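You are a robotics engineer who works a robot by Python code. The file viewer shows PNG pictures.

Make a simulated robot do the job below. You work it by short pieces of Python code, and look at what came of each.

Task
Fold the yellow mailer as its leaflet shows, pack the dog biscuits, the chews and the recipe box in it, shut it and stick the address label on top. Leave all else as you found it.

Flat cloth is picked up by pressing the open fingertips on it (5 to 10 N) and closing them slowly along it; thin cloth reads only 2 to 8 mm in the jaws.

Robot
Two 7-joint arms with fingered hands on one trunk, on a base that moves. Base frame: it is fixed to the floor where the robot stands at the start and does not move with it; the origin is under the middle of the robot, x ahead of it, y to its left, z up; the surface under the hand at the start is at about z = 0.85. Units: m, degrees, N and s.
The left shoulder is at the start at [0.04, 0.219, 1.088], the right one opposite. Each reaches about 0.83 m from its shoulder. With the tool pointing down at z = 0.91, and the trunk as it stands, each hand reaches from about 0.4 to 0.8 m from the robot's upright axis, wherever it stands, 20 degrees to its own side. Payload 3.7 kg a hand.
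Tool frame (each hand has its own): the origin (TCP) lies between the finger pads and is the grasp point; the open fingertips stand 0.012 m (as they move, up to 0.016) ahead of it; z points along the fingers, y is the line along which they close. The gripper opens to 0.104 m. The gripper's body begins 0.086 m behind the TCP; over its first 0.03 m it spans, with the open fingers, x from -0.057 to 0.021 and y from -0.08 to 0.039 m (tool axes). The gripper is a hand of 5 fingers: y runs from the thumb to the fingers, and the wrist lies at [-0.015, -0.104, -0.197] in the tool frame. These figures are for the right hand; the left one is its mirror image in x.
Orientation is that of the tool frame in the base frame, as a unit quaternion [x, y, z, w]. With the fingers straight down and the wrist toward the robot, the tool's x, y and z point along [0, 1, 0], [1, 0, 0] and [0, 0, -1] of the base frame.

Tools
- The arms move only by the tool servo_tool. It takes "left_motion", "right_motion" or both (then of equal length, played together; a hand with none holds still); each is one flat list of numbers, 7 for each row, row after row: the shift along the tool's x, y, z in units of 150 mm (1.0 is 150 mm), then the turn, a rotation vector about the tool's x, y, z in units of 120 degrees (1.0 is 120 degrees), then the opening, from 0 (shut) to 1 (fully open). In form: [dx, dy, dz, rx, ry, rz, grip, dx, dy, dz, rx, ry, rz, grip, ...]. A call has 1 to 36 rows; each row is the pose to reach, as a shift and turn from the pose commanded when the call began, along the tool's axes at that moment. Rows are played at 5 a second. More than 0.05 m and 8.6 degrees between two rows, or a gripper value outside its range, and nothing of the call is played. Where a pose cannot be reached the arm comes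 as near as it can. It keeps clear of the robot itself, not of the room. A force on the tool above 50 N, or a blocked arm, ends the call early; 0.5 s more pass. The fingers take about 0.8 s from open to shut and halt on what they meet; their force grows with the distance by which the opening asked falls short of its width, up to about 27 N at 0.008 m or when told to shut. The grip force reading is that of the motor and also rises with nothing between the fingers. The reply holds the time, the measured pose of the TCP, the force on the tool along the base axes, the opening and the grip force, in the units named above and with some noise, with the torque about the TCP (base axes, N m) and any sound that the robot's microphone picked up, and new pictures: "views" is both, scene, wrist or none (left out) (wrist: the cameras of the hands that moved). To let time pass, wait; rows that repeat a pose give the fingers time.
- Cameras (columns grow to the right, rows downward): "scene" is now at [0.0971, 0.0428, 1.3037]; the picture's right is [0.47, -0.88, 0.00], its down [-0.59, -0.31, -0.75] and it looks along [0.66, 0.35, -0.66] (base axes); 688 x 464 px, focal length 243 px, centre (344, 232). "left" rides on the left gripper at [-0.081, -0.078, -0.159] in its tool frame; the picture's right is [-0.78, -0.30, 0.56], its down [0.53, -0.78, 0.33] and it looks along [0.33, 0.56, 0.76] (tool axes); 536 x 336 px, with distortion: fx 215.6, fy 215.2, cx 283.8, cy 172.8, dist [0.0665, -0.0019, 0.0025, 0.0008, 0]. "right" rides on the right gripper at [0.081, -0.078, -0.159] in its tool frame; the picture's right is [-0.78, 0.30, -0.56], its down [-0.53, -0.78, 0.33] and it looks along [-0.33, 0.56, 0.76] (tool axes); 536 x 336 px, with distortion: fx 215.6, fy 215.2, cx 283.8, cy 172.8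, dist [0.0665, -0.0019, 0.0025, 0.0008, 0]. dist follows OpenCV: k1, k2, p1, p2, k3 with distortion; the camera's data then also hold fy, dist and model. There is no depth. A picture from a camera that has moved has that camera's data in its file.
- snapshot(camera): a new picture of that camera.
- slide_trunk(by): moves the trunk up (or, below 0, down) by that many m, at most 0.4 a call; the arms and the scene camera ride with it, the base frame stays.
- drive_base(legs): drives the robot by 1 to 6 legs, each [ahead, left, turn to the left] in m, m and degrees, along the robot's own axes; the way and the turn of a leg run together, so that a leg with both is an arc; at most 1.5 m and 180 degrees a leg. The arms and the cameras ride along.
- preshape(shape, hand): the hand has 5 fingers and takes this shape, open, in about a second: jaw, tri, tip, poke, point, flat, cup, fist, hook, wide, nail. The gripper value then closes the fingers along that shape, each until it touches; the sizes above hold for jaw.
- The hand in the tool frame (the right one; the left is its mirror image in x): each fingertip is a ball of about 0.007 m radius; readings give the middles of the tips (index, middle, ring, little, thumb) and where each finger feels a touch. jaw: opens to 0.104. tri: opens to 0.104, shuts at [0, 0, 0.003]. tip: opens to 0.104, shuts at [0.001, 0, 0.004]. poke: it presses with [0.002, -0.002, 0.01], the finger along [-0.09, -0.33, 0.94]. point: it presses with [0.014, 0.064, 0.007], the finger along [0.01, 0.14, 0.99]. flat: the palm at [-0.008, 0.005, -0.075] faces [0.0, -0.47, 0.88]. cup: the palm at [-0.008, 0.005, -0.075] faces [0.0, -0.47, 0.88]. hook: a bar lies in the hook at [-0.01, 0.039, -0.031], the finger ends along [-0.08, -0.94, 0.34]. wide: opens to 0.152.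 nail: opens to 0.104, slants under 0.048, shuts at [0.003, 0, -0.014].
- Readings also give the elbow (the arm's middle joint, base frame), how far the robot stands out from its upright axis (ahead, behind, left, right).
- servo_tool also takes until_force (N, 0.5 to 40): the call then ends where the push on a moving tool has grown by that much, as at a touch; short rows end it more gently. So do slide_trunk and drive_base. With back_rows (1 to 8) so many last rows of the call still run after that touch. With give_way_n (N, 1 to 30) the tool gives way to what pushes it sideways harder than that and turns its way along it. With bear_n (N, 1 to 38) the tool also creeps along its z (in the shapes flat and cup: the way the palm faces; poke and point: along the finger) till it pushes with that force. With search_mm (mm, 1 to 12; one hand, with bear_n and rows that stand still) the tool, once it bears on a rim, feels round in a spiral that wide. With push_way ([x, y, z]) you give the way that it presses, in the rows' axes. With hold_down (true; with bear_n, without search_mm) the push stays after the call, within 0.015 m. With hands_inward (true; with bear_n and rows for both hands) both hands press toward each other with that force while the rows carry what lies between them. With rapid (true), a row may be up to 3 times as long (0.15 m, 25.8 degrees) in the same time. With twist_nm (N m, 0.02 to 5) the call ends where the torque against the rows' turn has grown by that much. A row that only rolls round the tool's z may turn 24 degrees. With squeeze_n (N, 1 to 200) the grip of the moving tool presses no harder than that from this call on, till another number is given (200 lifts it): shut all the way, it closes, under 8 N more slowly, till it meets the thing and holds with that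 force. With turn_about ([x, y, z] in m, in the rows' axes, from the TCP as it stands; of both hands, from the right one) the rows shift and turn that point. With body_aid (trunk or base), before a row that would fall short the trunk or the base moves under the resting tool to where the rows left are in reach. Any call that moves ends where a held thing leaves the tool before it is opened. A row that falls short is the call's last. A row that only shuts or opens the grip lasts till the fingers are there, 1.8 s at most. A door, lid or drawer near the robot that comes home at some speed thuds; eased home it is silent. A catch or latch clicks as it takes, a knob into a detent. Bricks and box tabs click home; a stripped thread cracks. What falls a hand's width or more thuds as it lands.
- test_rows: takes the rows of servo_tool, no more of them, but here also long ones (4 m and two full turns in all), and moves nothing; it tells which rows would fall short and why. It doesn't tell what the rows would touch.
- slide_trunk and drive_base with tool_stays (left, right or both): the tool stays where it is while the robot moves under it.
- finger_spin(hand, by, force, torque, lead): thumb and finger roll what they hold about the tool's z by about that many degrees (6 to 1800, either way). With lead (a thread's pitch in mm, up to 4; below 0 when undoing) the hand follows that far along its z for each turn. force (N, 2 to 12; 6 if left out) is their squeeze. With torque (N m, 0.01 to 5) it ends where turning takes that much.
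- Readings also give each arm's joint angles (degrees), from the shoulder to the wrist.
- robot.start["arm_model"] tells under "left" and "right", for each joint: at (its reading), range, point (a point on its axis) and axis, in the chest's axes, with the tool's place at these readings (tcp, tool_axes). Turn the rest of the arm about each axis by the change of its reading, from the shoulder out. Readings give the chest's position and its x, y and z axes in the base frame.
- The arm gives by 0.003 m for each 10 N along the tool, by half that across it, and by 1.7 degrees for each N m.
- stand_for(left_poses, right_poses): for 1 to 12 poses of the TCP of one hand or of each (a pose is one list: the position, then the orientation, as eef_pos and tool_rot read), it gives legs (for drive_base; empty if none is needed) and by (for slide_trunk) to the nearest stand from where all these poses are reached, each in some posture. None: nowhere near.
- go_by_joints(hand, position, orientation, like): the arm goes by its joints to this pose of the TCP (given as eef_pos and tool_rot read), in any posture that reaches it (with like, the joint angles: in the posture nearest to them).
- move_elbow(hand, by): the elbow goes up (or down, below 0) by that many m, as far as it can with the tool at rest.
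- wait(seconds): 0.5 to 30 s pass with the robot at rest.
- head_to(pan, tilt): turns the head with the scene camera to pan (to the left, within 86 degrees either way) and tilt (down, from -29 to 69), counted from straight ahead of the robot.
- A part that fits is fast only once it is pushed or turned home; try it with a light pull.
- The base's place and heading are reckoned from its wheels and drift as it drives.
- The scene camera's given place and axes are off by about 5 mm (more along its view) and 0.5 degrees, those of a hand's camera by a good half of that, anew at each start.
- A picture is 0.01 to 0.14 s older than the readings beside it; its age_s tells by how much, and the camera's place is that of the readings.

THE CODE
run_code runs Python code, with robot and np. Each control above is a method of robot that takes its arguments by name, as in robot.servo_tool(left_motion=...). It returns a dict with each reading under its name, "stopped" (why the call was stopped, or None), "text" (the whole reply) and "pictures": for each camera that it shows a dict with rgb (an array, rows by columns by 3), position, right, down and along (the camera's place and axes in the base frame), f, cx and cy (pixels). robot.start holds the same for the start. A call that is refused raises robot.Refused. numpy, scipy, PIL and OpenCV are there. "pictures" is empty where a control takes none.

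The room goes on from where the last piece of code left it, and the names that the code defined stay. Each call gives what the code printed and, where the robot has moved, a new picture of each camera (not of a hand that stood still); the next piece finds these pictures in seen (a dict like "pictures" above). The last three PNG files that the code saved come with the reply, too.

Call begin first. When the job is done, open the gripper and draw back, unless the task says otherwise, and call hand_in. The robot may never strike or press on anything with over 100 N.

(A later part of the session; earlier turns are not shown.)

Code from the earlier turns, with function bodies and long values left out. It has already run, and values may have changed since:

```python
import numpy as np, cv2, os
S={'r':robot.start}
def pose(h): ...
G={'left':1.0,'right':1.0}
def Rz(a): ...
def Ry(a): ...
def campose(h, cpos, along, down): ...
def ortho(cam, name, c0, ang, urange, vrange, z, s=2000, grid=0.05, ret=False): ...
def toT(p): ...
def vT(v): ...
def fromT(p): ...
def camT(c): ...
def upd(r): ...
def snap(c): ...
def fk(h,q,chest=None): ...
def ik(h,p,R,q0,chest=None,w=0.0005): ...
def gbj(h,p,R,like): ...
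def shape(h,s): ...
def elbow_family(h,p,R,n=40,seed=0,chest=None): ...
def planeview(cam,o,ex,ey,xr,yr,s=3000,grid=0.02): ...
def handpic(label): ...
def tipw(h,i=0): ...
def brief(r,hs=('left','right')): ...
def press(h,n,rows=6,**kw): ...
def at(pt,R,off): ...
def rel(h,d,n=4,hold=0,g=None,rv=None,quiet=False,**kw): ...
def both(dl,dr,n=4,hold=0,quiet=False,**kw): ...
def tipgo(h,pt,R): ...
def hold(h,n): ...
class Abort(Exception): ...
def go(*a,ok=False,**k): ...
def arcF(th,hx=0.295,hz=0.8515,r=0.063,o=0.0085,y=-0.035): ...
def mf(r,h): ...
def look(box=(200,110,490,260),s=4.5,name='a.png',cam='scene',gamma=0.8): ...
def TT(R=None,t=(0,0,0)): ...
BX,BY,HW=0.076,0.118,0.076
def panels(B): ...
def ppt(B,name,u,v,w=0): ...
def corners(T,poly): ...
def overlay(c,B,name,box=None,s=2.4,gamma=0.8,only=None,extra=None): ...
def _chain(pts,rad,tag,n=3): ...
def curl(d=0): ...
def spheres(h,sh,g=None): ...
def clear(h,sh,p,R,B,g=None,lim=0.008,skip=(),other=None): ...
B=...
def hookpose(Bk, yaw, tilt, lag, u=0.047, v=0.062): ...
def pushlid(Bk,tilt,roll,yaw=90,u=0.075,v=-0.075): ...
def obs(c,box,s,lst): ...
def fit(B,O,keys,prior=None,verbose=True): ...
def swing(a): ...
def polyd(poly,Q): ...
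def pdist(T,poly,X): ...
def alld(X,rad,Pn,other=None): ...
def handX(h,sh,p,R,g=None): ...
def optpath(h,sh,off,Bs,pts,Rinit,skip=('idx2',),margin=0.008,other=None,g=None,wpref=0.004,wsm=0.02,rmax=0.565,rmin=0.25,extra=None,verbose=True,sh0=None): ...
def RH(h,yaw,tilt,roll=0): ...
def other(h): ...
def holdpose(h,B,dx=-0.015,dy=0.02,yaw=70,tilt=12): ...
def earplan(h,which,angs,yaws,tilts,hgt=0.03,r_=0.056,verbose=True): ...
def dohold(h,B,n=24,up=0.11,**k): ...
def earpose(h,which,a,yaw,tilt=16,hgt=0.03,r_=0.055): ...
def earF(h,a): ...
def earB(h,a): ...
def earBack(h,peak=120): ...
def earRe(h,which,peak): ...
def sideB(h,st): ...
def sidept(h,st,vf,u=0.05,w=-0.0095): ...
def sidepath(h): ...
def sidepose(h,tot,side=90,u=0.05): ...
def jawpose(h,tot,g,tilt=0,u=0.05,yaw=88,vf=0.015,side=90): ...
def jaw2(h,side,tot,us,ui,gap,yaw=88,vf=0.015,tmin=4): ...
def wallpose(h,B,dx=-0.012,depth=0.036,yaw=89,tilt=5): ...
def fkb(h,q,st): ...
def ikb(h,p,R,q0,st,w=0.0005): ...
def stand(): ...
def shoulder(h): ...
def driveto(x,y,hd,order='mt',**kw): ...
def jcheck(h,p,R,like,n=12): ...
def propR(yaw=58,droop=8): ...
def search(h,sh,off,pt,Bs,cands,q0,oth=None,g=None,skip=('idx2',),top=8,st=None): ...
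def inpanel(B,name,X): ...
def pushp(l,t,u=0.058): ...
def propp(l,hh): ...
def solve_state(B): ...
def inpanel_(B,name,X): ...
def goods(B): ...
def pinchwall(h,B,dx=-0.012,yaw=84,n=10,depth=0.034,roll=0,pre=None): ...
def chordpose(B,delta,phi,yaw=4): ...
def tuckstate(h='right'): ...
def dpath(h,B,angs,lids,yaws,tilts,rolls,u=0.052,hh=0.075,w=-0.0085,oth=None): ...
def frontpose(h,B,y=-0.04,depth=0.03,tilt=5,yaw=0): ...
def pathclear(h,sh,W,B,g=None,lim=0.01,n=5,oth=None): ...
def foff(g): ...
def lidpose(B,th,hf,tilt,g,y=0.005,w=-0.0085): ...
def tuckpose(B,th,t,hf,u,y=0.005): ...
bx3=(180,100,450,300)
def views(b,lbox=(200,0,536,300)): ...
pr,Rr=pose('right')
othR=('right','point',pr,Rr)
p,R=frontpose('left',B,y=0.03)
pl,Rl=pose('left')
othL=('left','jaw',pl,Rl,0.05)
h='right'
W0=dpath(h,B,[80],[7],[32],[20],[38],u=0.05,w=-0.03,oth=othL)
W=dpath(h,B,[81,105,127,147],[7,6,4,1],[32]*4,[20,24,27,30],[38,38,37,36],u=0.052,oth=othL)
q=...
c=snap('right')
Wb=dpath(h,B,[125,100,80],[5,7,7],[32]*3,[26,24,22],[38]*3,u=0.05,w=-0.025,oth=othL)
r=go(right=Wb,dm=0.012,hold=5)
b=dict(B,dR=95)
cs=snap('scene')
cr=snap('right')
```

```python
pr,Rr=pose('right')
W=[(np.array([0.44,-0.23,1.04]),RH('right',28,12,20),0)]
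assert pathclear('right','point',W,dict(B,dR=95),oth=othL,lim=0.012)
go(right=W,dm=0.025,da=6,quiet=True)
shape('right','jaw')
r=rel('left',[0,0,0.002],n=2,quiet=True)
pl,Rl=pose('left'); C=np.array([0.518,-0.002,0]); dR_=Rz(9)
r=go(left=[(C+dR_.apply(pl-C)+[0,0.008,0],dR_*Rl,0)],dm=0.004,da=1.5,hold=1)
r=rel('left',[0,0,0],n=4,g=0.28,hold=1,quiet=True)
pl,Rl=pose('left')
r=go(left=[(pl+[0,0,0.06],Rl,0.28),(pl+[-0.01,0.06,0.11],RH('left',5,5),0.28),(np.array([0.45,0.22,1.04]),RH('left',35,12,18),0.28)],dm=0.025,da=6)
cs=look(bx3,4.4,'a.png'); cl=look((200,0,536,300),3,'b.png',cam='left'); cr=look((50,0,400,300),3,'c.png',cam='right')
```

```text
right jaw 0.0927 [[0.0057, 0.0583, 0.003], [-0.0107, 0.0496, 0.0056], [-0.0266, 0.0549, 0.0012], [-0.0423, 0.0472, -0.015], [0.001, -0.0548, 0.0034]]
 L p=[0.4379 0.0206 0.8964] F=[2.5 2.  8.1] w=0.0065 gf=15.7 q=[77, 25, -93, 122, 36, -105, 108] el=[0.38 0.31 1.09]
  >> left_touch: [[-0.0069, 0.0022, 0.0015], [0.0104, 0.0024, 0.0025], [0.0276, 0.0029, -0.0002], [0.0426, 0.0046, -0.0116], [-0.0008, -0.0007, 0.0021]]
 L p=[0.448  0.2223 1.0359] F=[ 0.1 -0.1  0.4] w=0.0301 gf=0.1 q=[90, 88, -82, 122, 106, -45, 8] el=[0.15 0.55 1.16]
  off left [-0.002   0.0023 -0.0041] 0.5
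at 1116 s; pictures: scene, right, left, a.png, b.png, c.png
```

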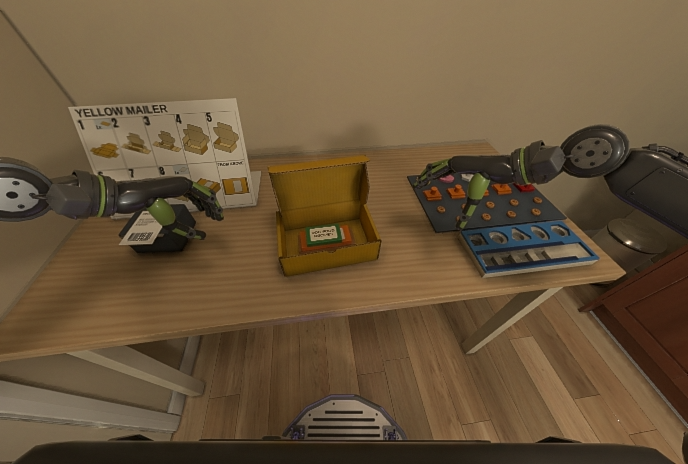

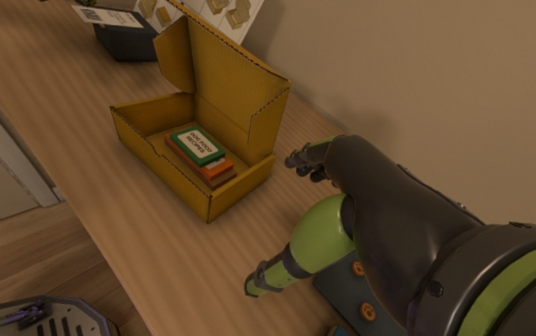

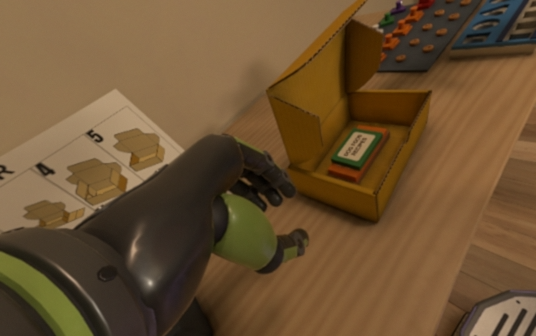

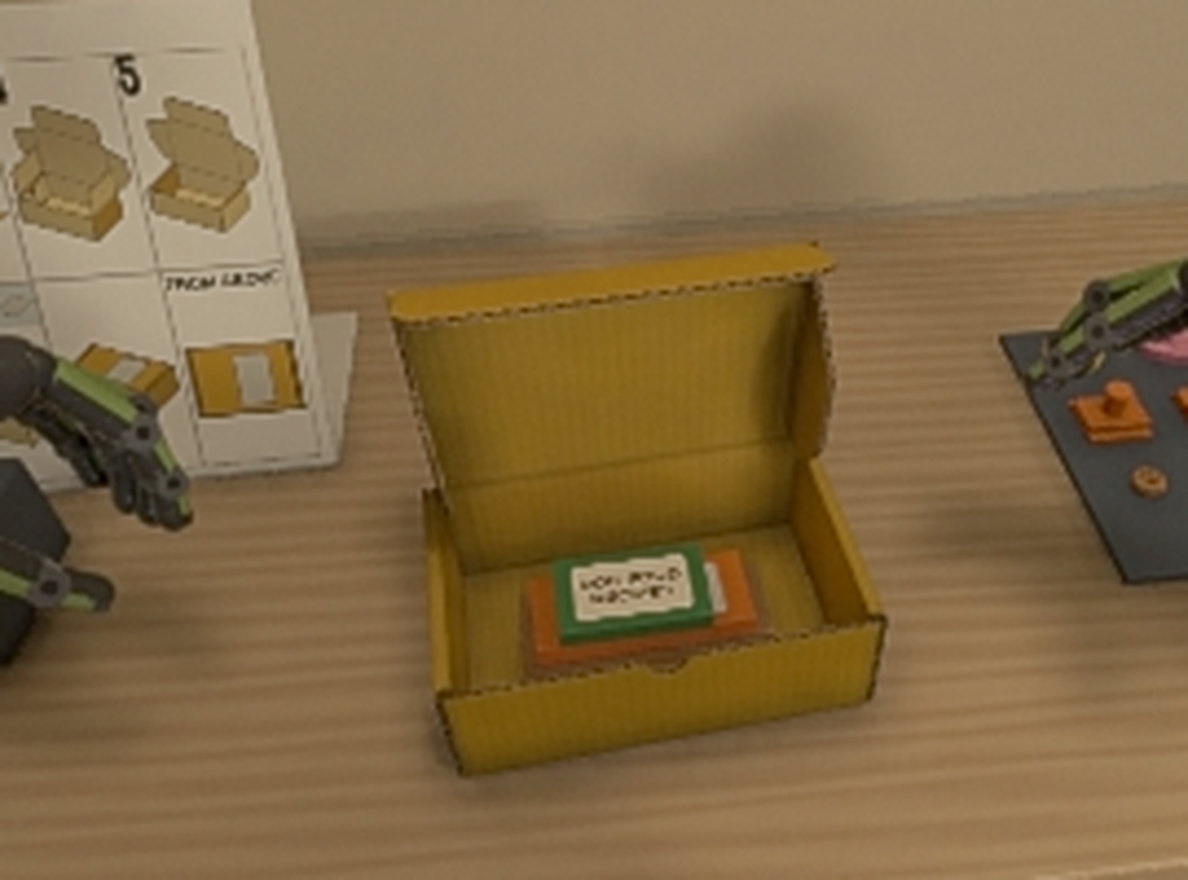

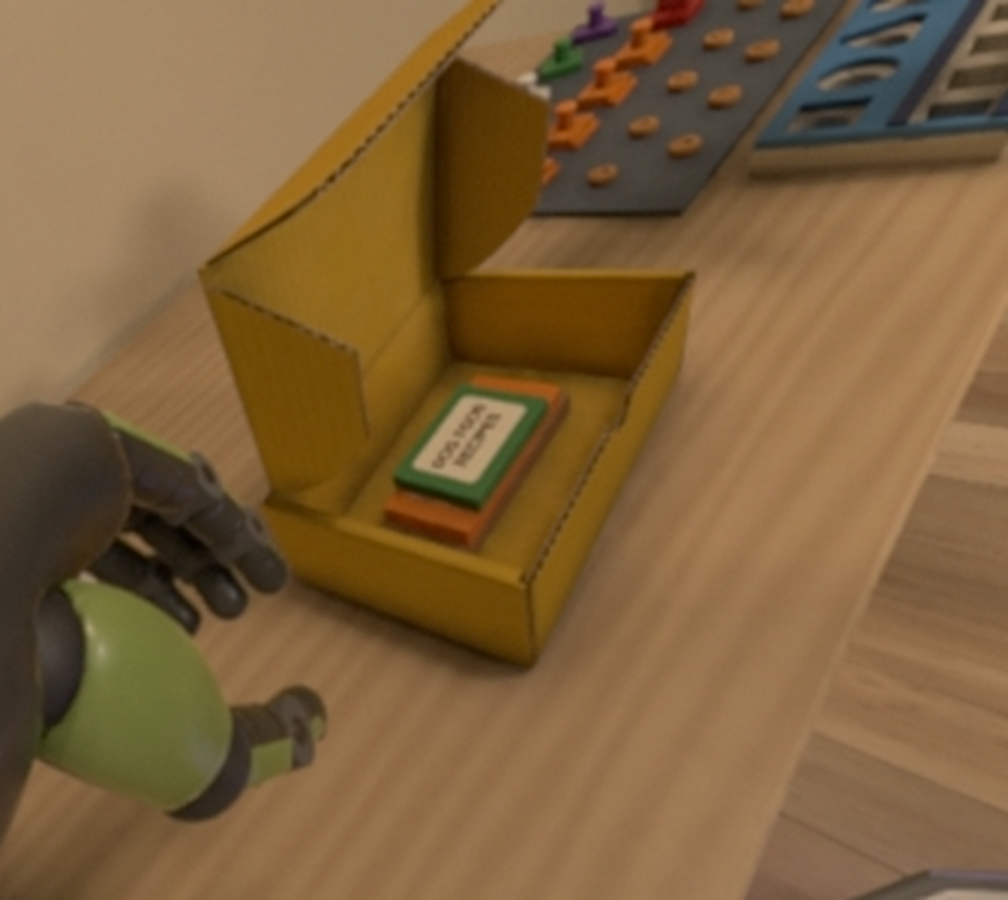

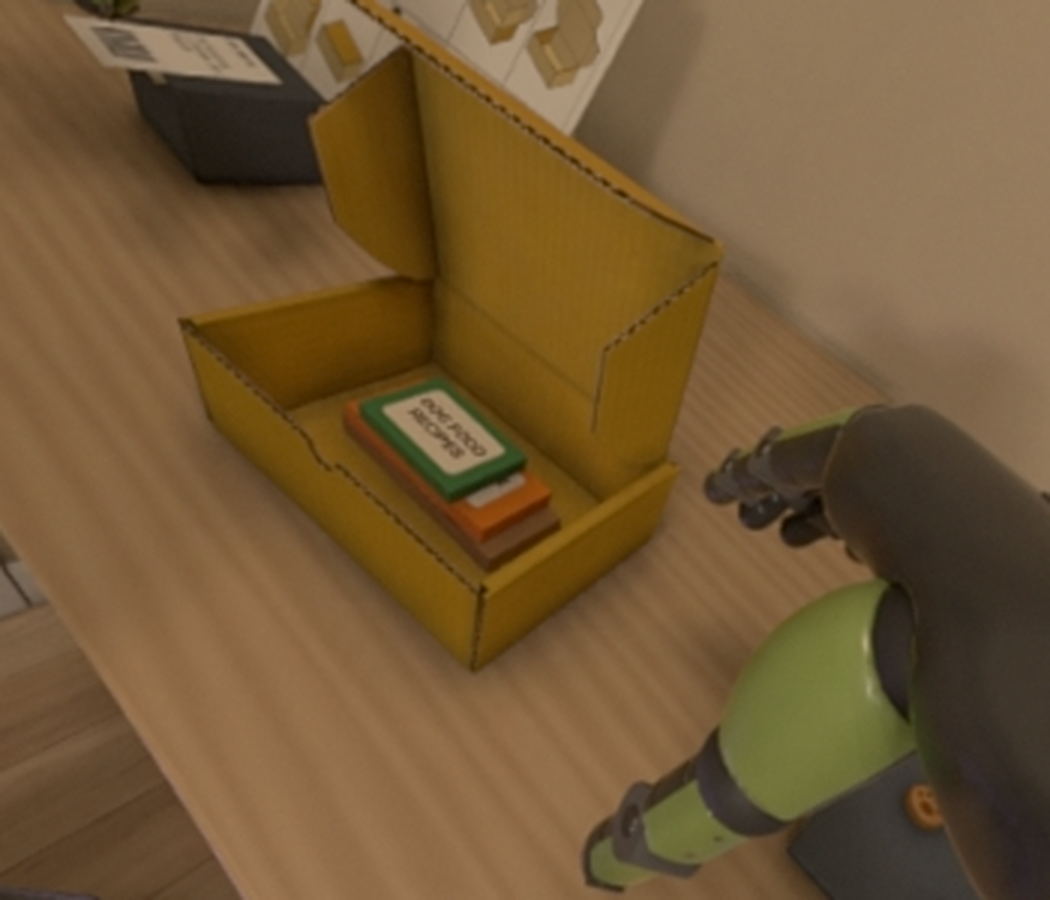

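```python
O=obs(cs,bx3,4.4,[('front',HW-.011,0,(668,672)),('sR',HW,-BX,(886,617)),('sL',HW,BX,(436,696)),('dR',.068,.113,(834,380)),('lid',.148,.107,(390,294)),('lid',.148,-.107,(815,243)),('sR',0,-BX,(872,699)),('sL',0,BX,(464,775))])
O+=obs(cl,(200,0,536,300),3,[('lid',.148,.107,(202,272)),('sR',HW,-BX,(694,272)),('sL',HW,BX,(524,585)),('sL',0,BX,(530,667)),('dL',.068,-.113,(357,352)),('dL',.068,-.07,(366,435)),('dR',.068,.113,(550,102))])
O+=obs(cr,(50,0,400,300),3,[('sL',HW,BX,(181,321)),('sR',HW,-BX,(486,593)),('dL',.068,-.113,(312,120)),('dR',.068,.113,(606,350)),('lid',.148,-.107,(721,245)),('sR',HW,BX,(678,467))])
B.update(fit(dict(B,yaw=5,dR=95),O,['x','y','yaw','lid','dR','dL'])); B['tuck']=63; goods(B)
pl,Rl=pose('left'); othL=('left','jaw',pl,Rl,0.28)
p,R,g=lidpose(B,B['lid'],0.135,3,1,w=-0.017)
f_=Rz(B['yaw']).apply([1,0,0])
W=[(np.array([0.40,-0.14,1.13]),RH('right',15,8),1),(p+[0,0,0.08]-0.08*f_,R,1),(p+[0,0,0.08],R,1),(p+[0,0,0.03],R,1)]
assert pathclear('right','jaw',W,B,oth=othL,lim=0.008)
r=go(right=W,dm=0.03,da=6,hold=1)
cs,cl=views(B)
```

```text
{'x': 0.5182, 'y': -0.0019, 'yaw': 5.1, 'lid': 9.2, 'dR': 94.5, 'dL': 95.5}
 res mm [2.  2.4 3.4 4.8 3.2 0.4 3.3 4.4 3.3 3.8 2.5 2.6 2.6 3.8 3.2 2.3 0.8 1.6 2.7 3.7 0.9]
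 R p=[0.5335 0.0047 1.0942] F=[-0.4  0.3  0.2] w=0.0957 gf=0.1 q=[105, 13, -85, 90, 68, -81, 67] el=[ 0.31 -0.29  1.24]
at 1122 s; pictures: scene, right, o2.png, o.png
```

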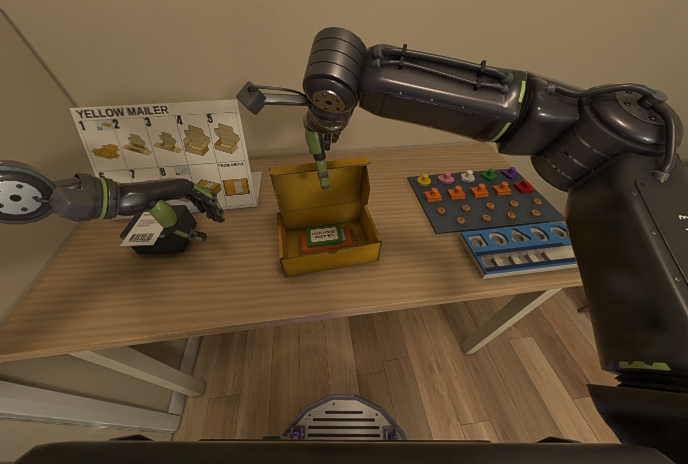

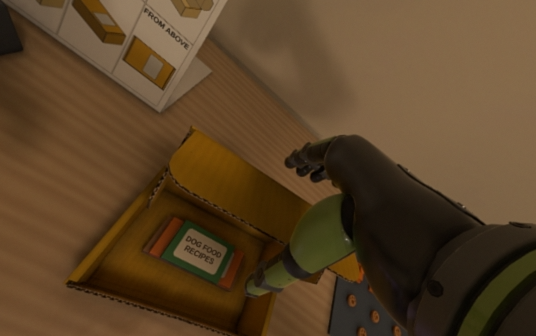

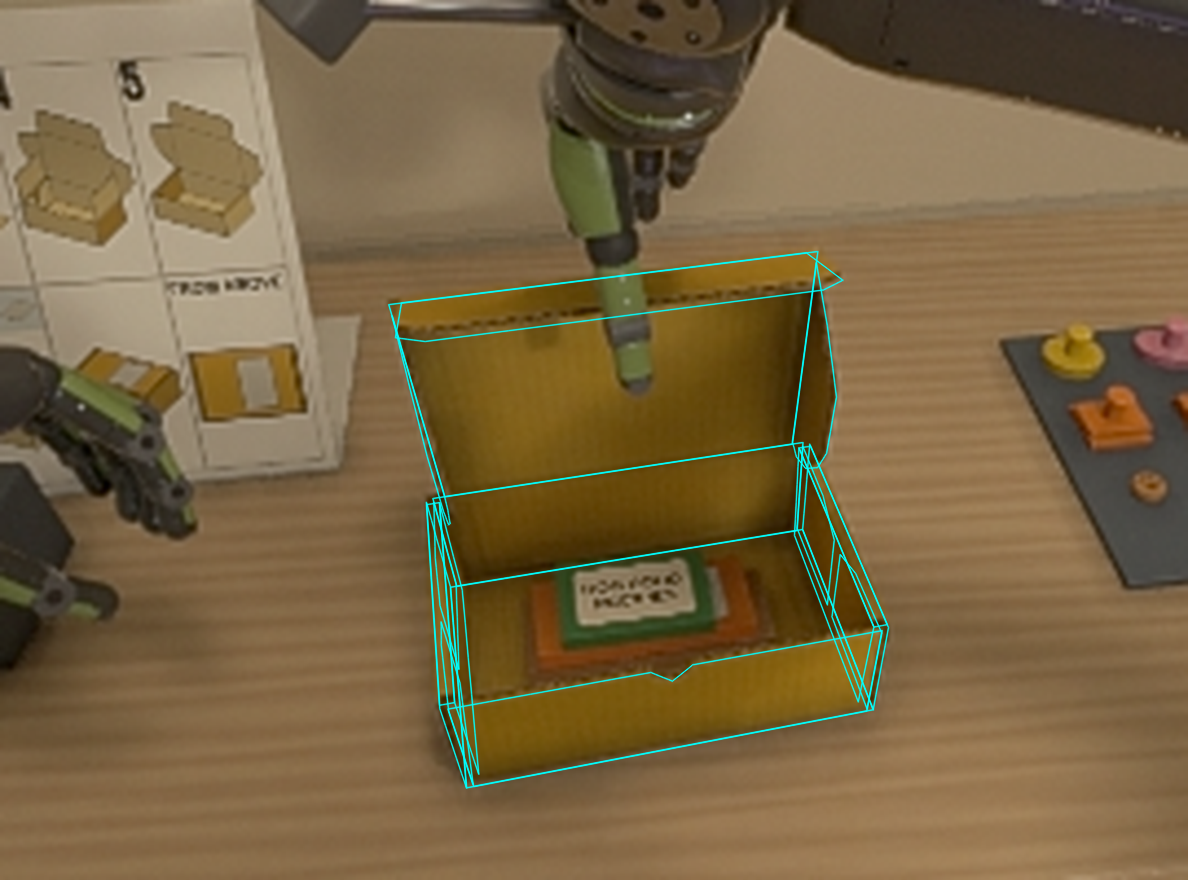

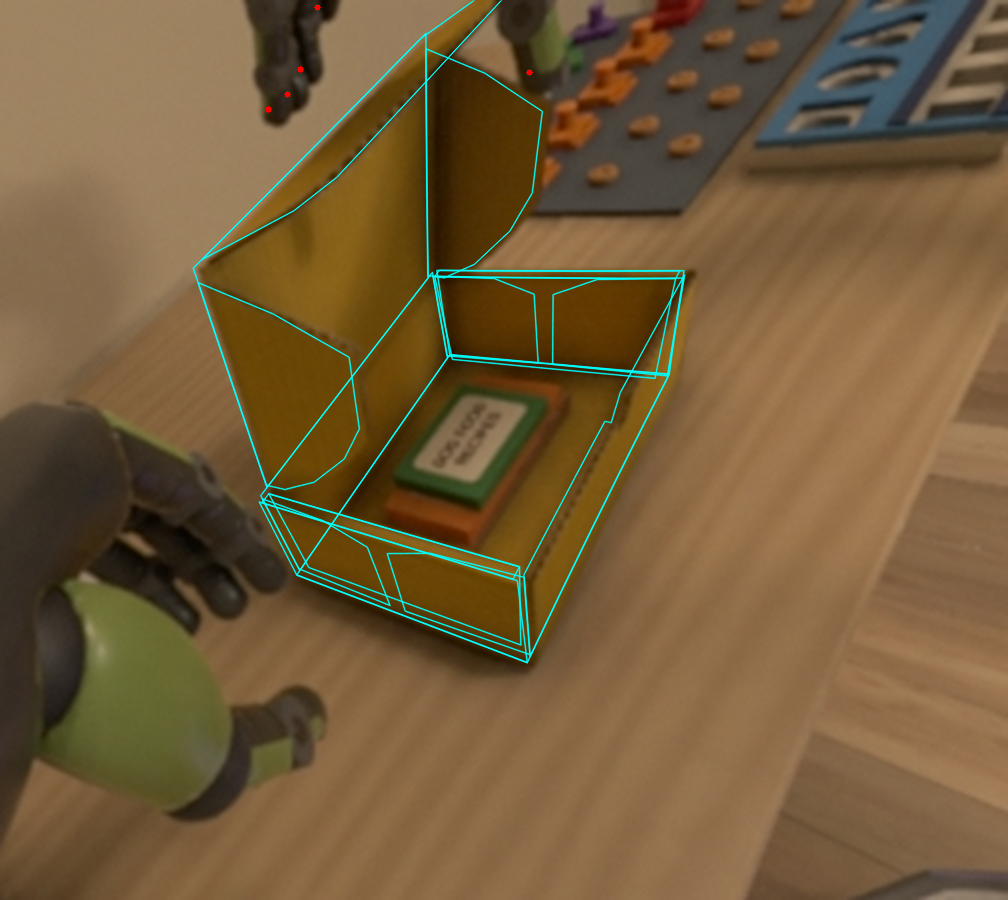

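```python
W=[lidpose(B,9,0.143,2,1,w=-0.012,y=0.0)]+[lidpose(B,th,hf,tl,1,y=0.0) for th,hf,tl in ((11,0.14,1),(17,0.134,0),(26,0.129,0),(35,0.125,0))]
r=go(right=W,dm=0.005,da=3,hold=3,until_force=6)
cs,cl=views(dict(B,lid=35))
```

```text
R p=[ 0.4739 -0.008   1.0439] F=[0.9 0.5 2.1] w=0.0955 gf=0.1 q=[102, 18, -88, 106, 66, -83, 77] el=[ 0.3  -0.32  1.22]
  >> left_mean force: [0.0, 0.16, -0.08] | right_mean force: [0.7, 0.63, 1.81] | right_touch: [[0.0057, 0.0459, 0.0078], -, -, -, -]
  off right [-0.0001 -0.0022  0.003 ] 0.3
at 1130 s; pictures: scene, right, o2.png, o.png
```

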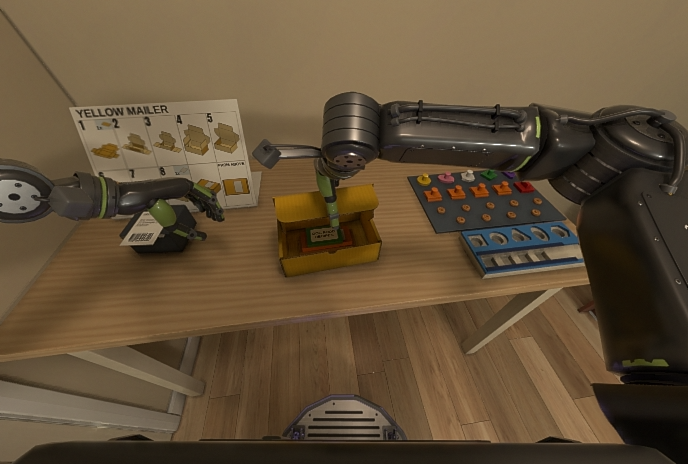

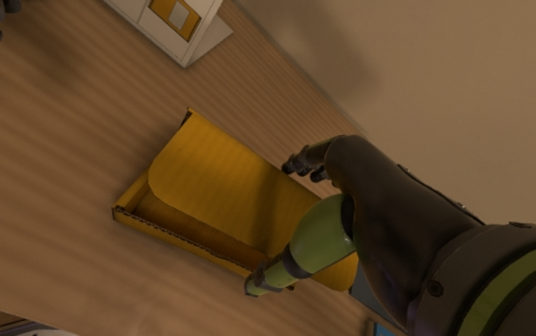

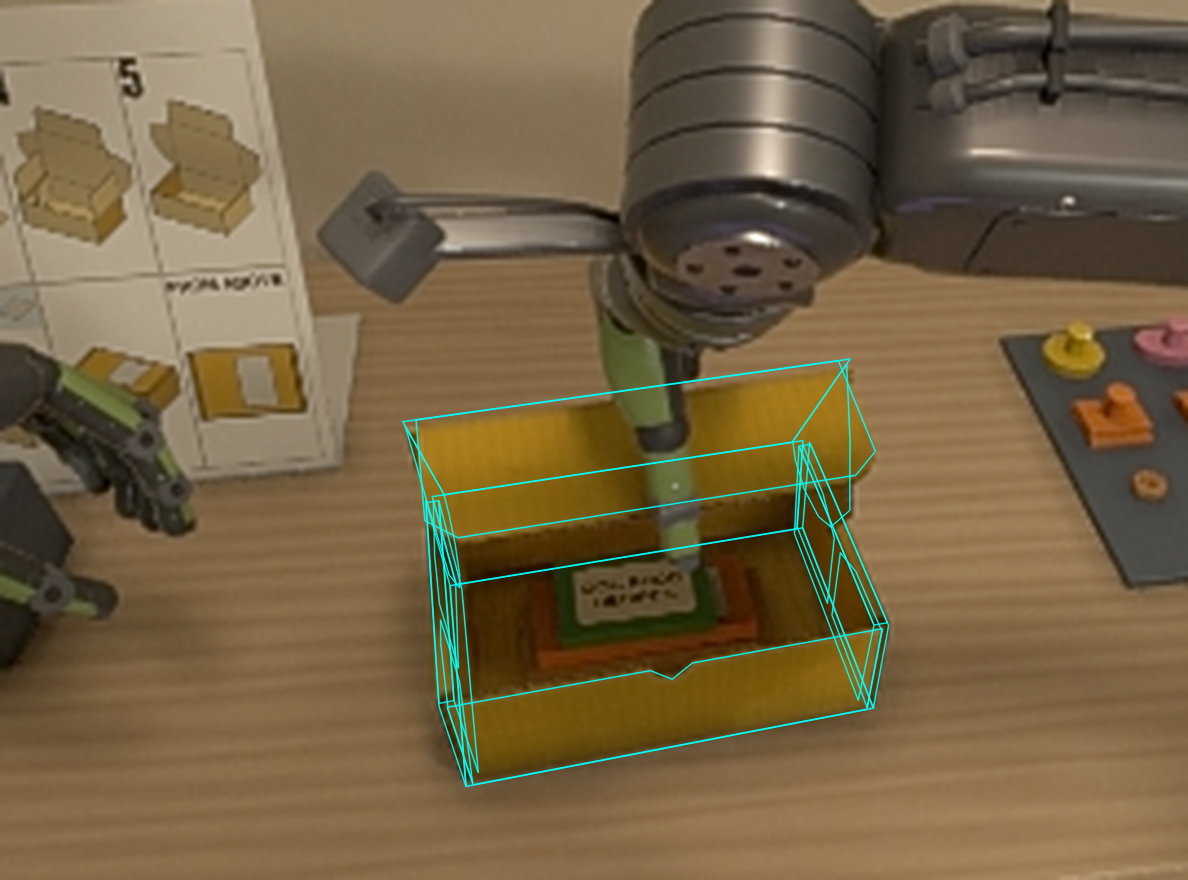

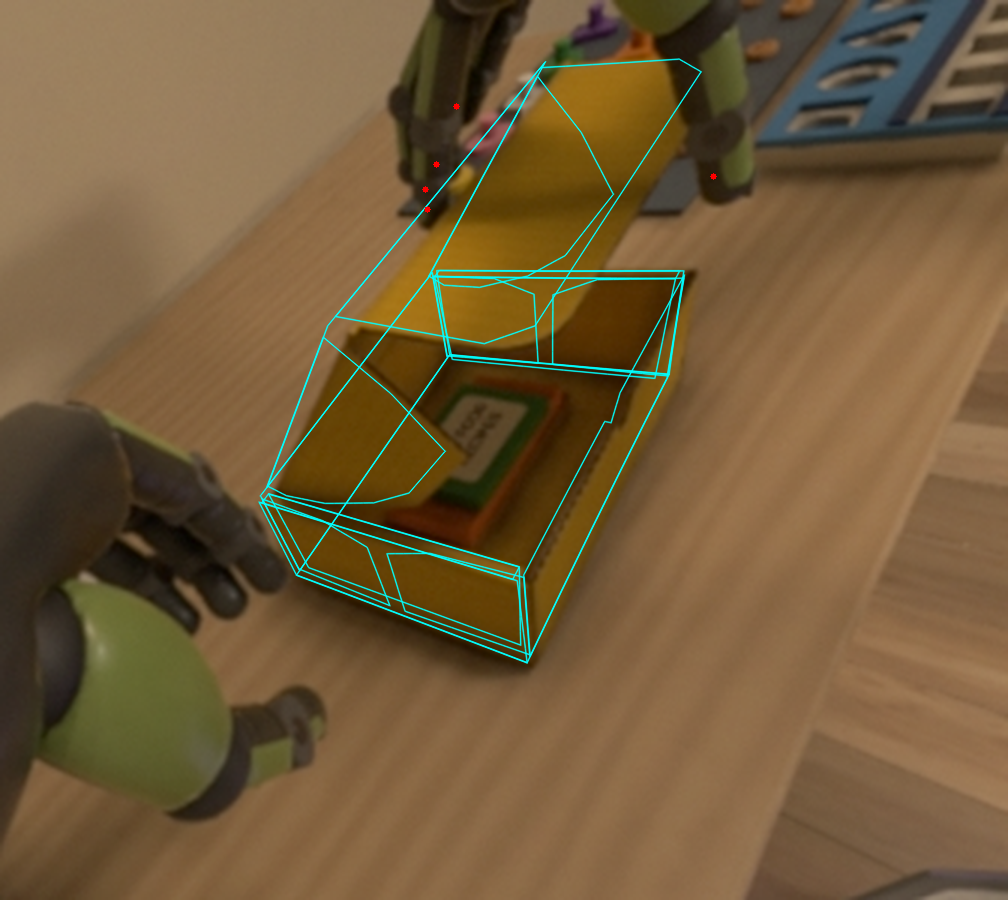

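```python
W=[lidpose(B,th,hf,tl,1,y=0.0) for th,hf,tl in ((40,0.117,1),(48,0.112,3))]
r=go(right=W,dm=0.004,da=3,hold=3,until_force=5)
print(r['right_fingertips'])
cs,cl=views(dict(B,lid=50))
```

```text
R p=[ 0.4596 -0.0056  1.0106] F=[1.1 0.4 1.3] w=0.0955 gf=0.0 q=[98, 19, -90, 112, 59, -83, 84] el=[ 0.3  -0.32  1.21]
  >> left_mean force: [-0.15, -0.14, 0.19] | right_mean force: [0.71, 0.59, 1.18] | right_touch: [[0.0056, 0.0469, 0.0082], -, -, -, -]
[[0.0058, 0.0497, 0.0047], [-0.0115, 0.0593, 0.0043], [-0.0268, 0.0604, 0.0002], [-0.0433, 0.0559, -0.0175], [-0.0003, -0.0593, 0.0022]]
at 1135 s; pictures: scene, right, o2.png, o.png
```

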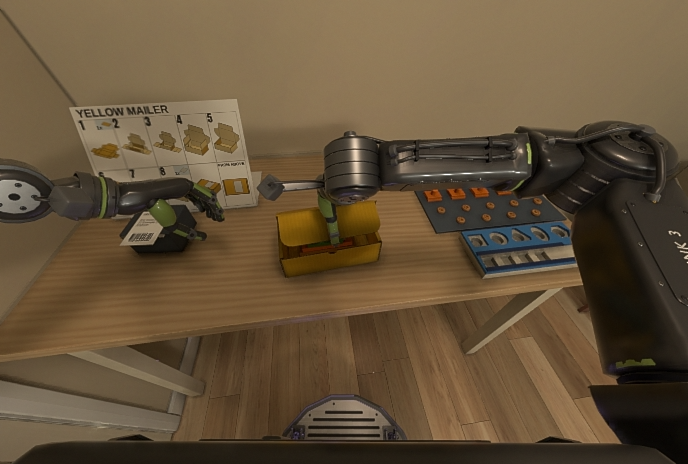

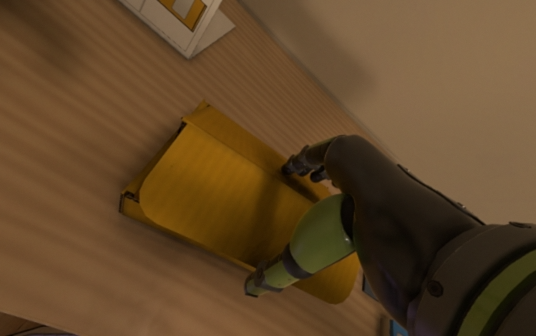

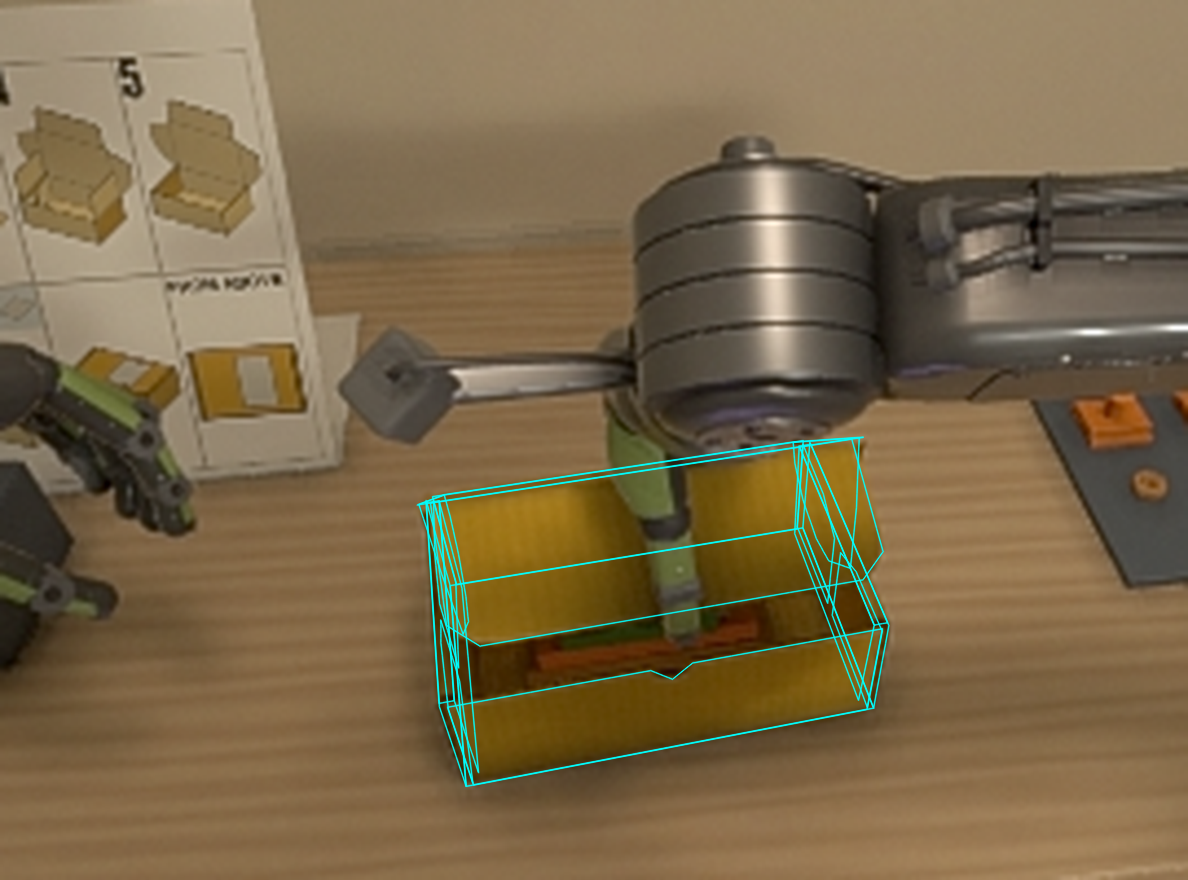

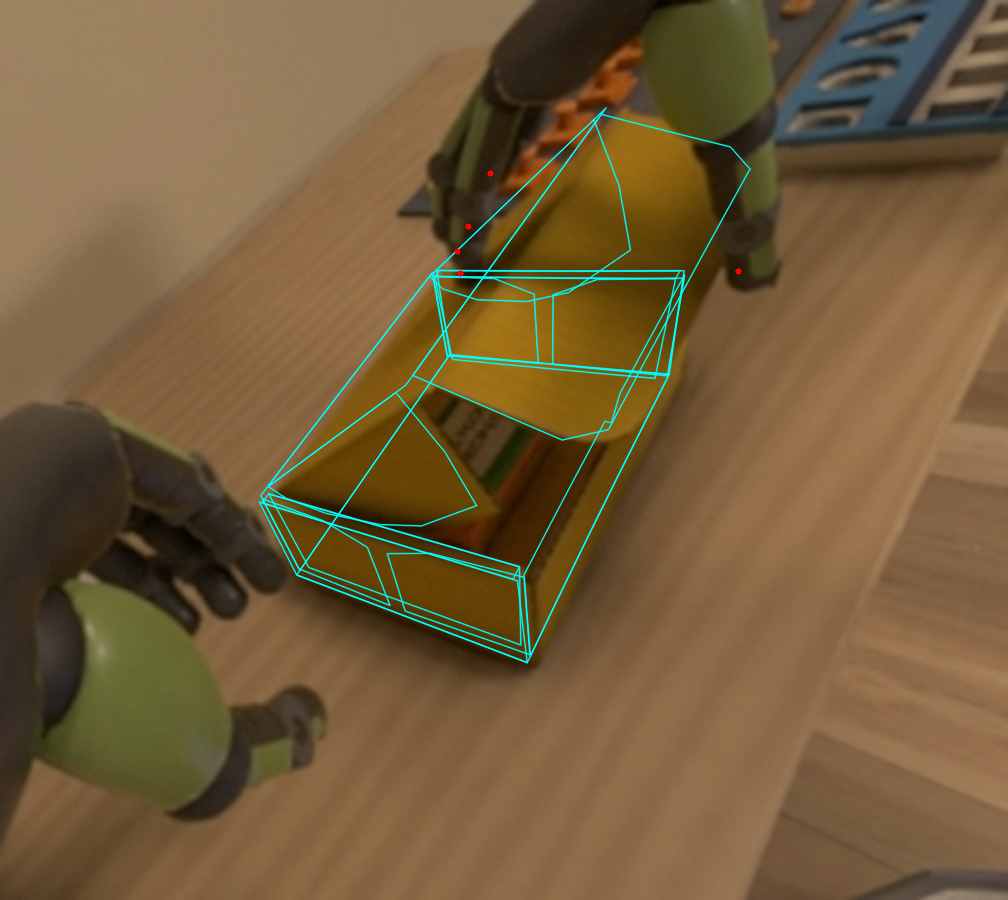

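```python
B.update(lid=51.5)
pr,Rr=pose('right'); othR=('right','jaw',pr,Rr,1)
Rb=Rz(B['yaw'])*RH('left',87.6,0,2)
pb=ppt(B,'base',0.0775+0.007+0.008,0.012,0.056)
W=[(np.array([0.52,0.22,1.06]),RH('left',62,6,8),0.8),(np.array([0.615,0.13,1.02]),Rb,1),(pb+0.014*f_+[0,0,0.07],Rb,1),(pb+0.012*f_,Rb,1)]
q=S['r']['left_joint angles']
for w in W+[(pb,Rb)]: q,*o=ikb('left',w[0],w[1],q,stand()); print(w[0].round(3),q,o)
print(pathclear('left','jaw',W,B,oth=othR,lim=0.006))
print(clear('left','jaw',pb,Rb,B,1,lim=0.012,other=othR))
for th,t in ((52,65),(56,106),(66,106)):
    p,R,g,tl=tuckpose(B,th,t,0.115,0.045,y=0); print(th,t,clear('right','jaw',p,R,dict(B,lid=th,tuck=t),g,lim=0.01,other=('left','jaw',pb,Rb,1)))
```

```text
[0.52 0.22 1.06] [92, 67, -78, 94, 118, -68, -27] [0.0, 0.0, array([0.25, 0.5 , 1.17]), 0.446]
[0.615 0.13  1.02 ] [91, 36, -81, 59, 116, -77, -52] [0.0, 0.0, array([0.36, 0.37, 1.17]), 0.55]
[0.623 0.019 0.978] [88, 22, -83, 52, 113, -69, -48] [0.0, 0.0, array([0.39, 0.29, 1.16]), 0.567]
[0.621 0.019 0.908] [82, 21, -84, 51, 112, -64, -52] [0.0, 0.0, array([0.39, 0.29, 1.12]), 0.568]
[0.609 0.018 0.908] [82, 24, -85, 57, 111, -62, -49] [0.0, 0.0, array([0.38, 0.3 , 1.12]), 0.556]
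True
{'idx0-back': 10, 'idx1-back': 1, 'idx2-back': 3, 'thb1-back': 2, 'thb2-back': 3, 'idx0-lid': 9, 'idx1-lid': 1, 'idx2-lid': 8, 'thb1-lid': 2, 'thb2-lid': 6}
52 65 {'idx2-lid': 3, 'mid2-lid': 2, 'rng2-lid': 6, 'thb2-tuck': 4}
56 106 {'idx1-lid': 10, 'idx2-lid': 2, 'mid2-lid': 1, 'rng2-lid': 4, 'thb2-tuck': 3}
66 106 {'idx1-lid': 10, 'idx2-lid': 2, 'mid2-lid': 1, 'rng2-lid': 4, 'thb2-tuck': 3}
at 1135 s; pictures: none, as the robot has not moved
```

```python
r=go(left=W[:3],dm=0.025,da=6,quiet=True)
r=go(left=W[3:],dm=0.012,until_force=3); assert not r['stopped']
r=go(left=[(pb,Rb,1)],dm=0.003,hold=2)
cs=snap('scene'); overlay(cs,B,'o2.png',bx3,4.4)
cl=snap('left'); overlay(cl,B,'o.png',None,2.2)
```

```text
L p=[0.6211 0.0192 0.9059] F=[-0.1 -1.2 -0.2] w=0.0987 gf=0.0 q=[79, 21, -81, 51, 108, -64, -52] el=[0.38 0.29 1.12]
  >> right_touch: [[0.0065, 0.0466, 0.0093], -, -, -, -]
 L p=[0.6089 0.0183 0.9065] F=[-1.1 -0.1  0. ] w=0.0987 gf=0.0 q=[80, 24, -84, 57, 110, -62, -49] el=[0.38 0.3  1.12]
  >> left_mean force: [-0.11, 0.1, 0.16] | right_mean force: [0.54, -0.16, 0.57] | right_touch: [-, [-0.0109, 0.055, 0.0074], -, -, -]
at 1150 s; pictures: scene, left, o2.png, o.png
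```

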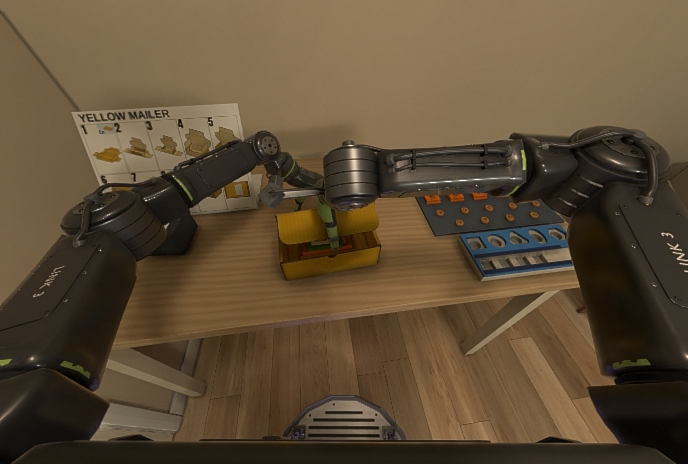

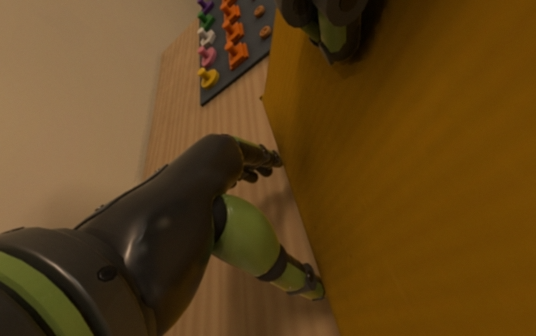

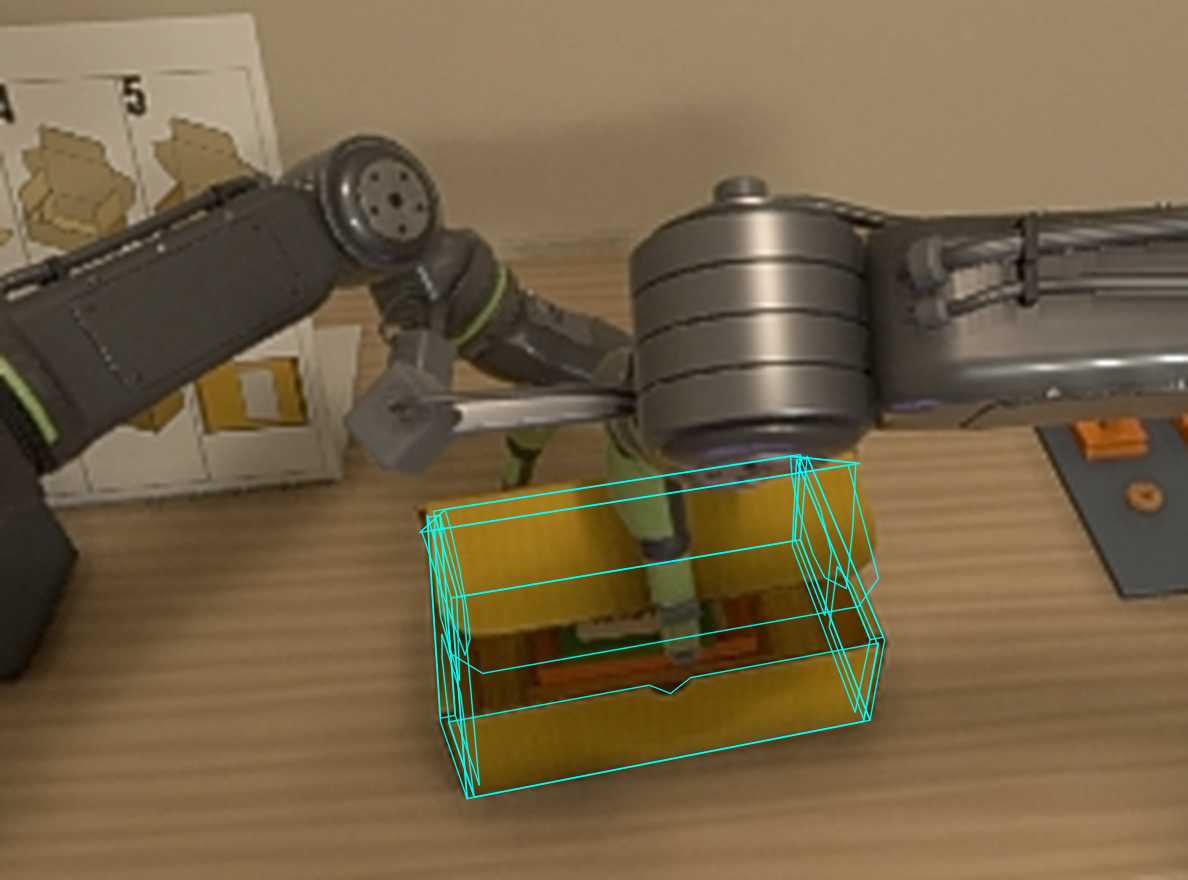

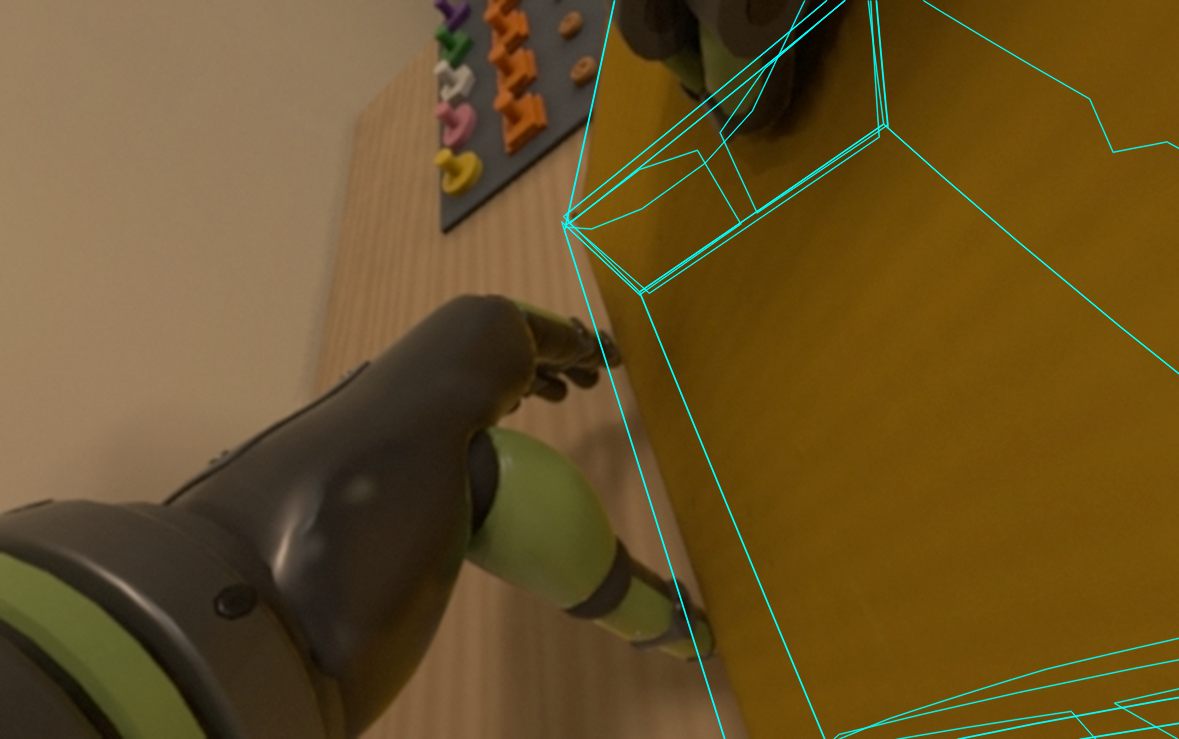

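```python
B.update(x=B['x']-0.001)
print(inpanel(dict(B,lid=47),'lid',tipw('right',1)))
HF,U=0.112,0.048
W=[lidpose(B,48,HF,-6,0.9,y=0),lidpose(B,48,HF,-11,0.7,y=0)]
for th,t in ((48,60),(48,70),(49,80),(50,90)):
    p,R,g,tl=tuckpose(B,th,t,HF,U,y=0); W.append((p,R,g)); print(th,t,p.round(3),round(g,2),round(tl))
r=go(right=W,dm=0.004,da=2.5,hold=3)
print(r['right_fingertips'],r['left_touch'])
b=dict(B,lid=50,tuck=90)
cs=snap('scene'); overlay(cs,b,'o2.png',(260,170,400,290),8)
cr=snap('right'); overlay(cr,b,'o.png',(80,60,400,336),3.5)
```

```text
[ 0.1117 -0.0122 -0.0054]
48 60 [ 0.48  -0.005  1.024] 0.64 -9
48 70 [ 0.48  -0.005  1.02 ] 0.61 -3
49 80 [ 0.479 -0.005  1.014] 0.58 4
50 90 [ 0.48  -0.005  1.009] 0.55 11
 R p=[ 0.4801 -0.0042  1.0071] F=[-1.4 -1.2  1.6] w=0.0724 gf=4.9 q=[96, 19, -94, 114, 47, -81, 87] el=[ 0.31 -0.32  1.2 ]
  >> left_mean force: [0.34, 0.07, -0.06] | left_touch: [[-0.015, 0.0517, -0.0169], -, -, -, -] | right_mean force: [-1.73, -1.1, 1.44] | right_touch: [-, -, -, -, [0.0002, -0.0376, 0.0088]]
[[0.0062, 0.0427, 0.0054], [-0.0105, 0.043, 0.0046], [-0.0273, 0.0402, -0.0009], [-0.0424, 0.0378, -0.0114], [-0.001, -0.0389, 0.0039]] [[-0.015, 0.0517, -0.0169], None, None, None, None]
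at 1157 s; pictures: scene, right, o2.png, o.png
```

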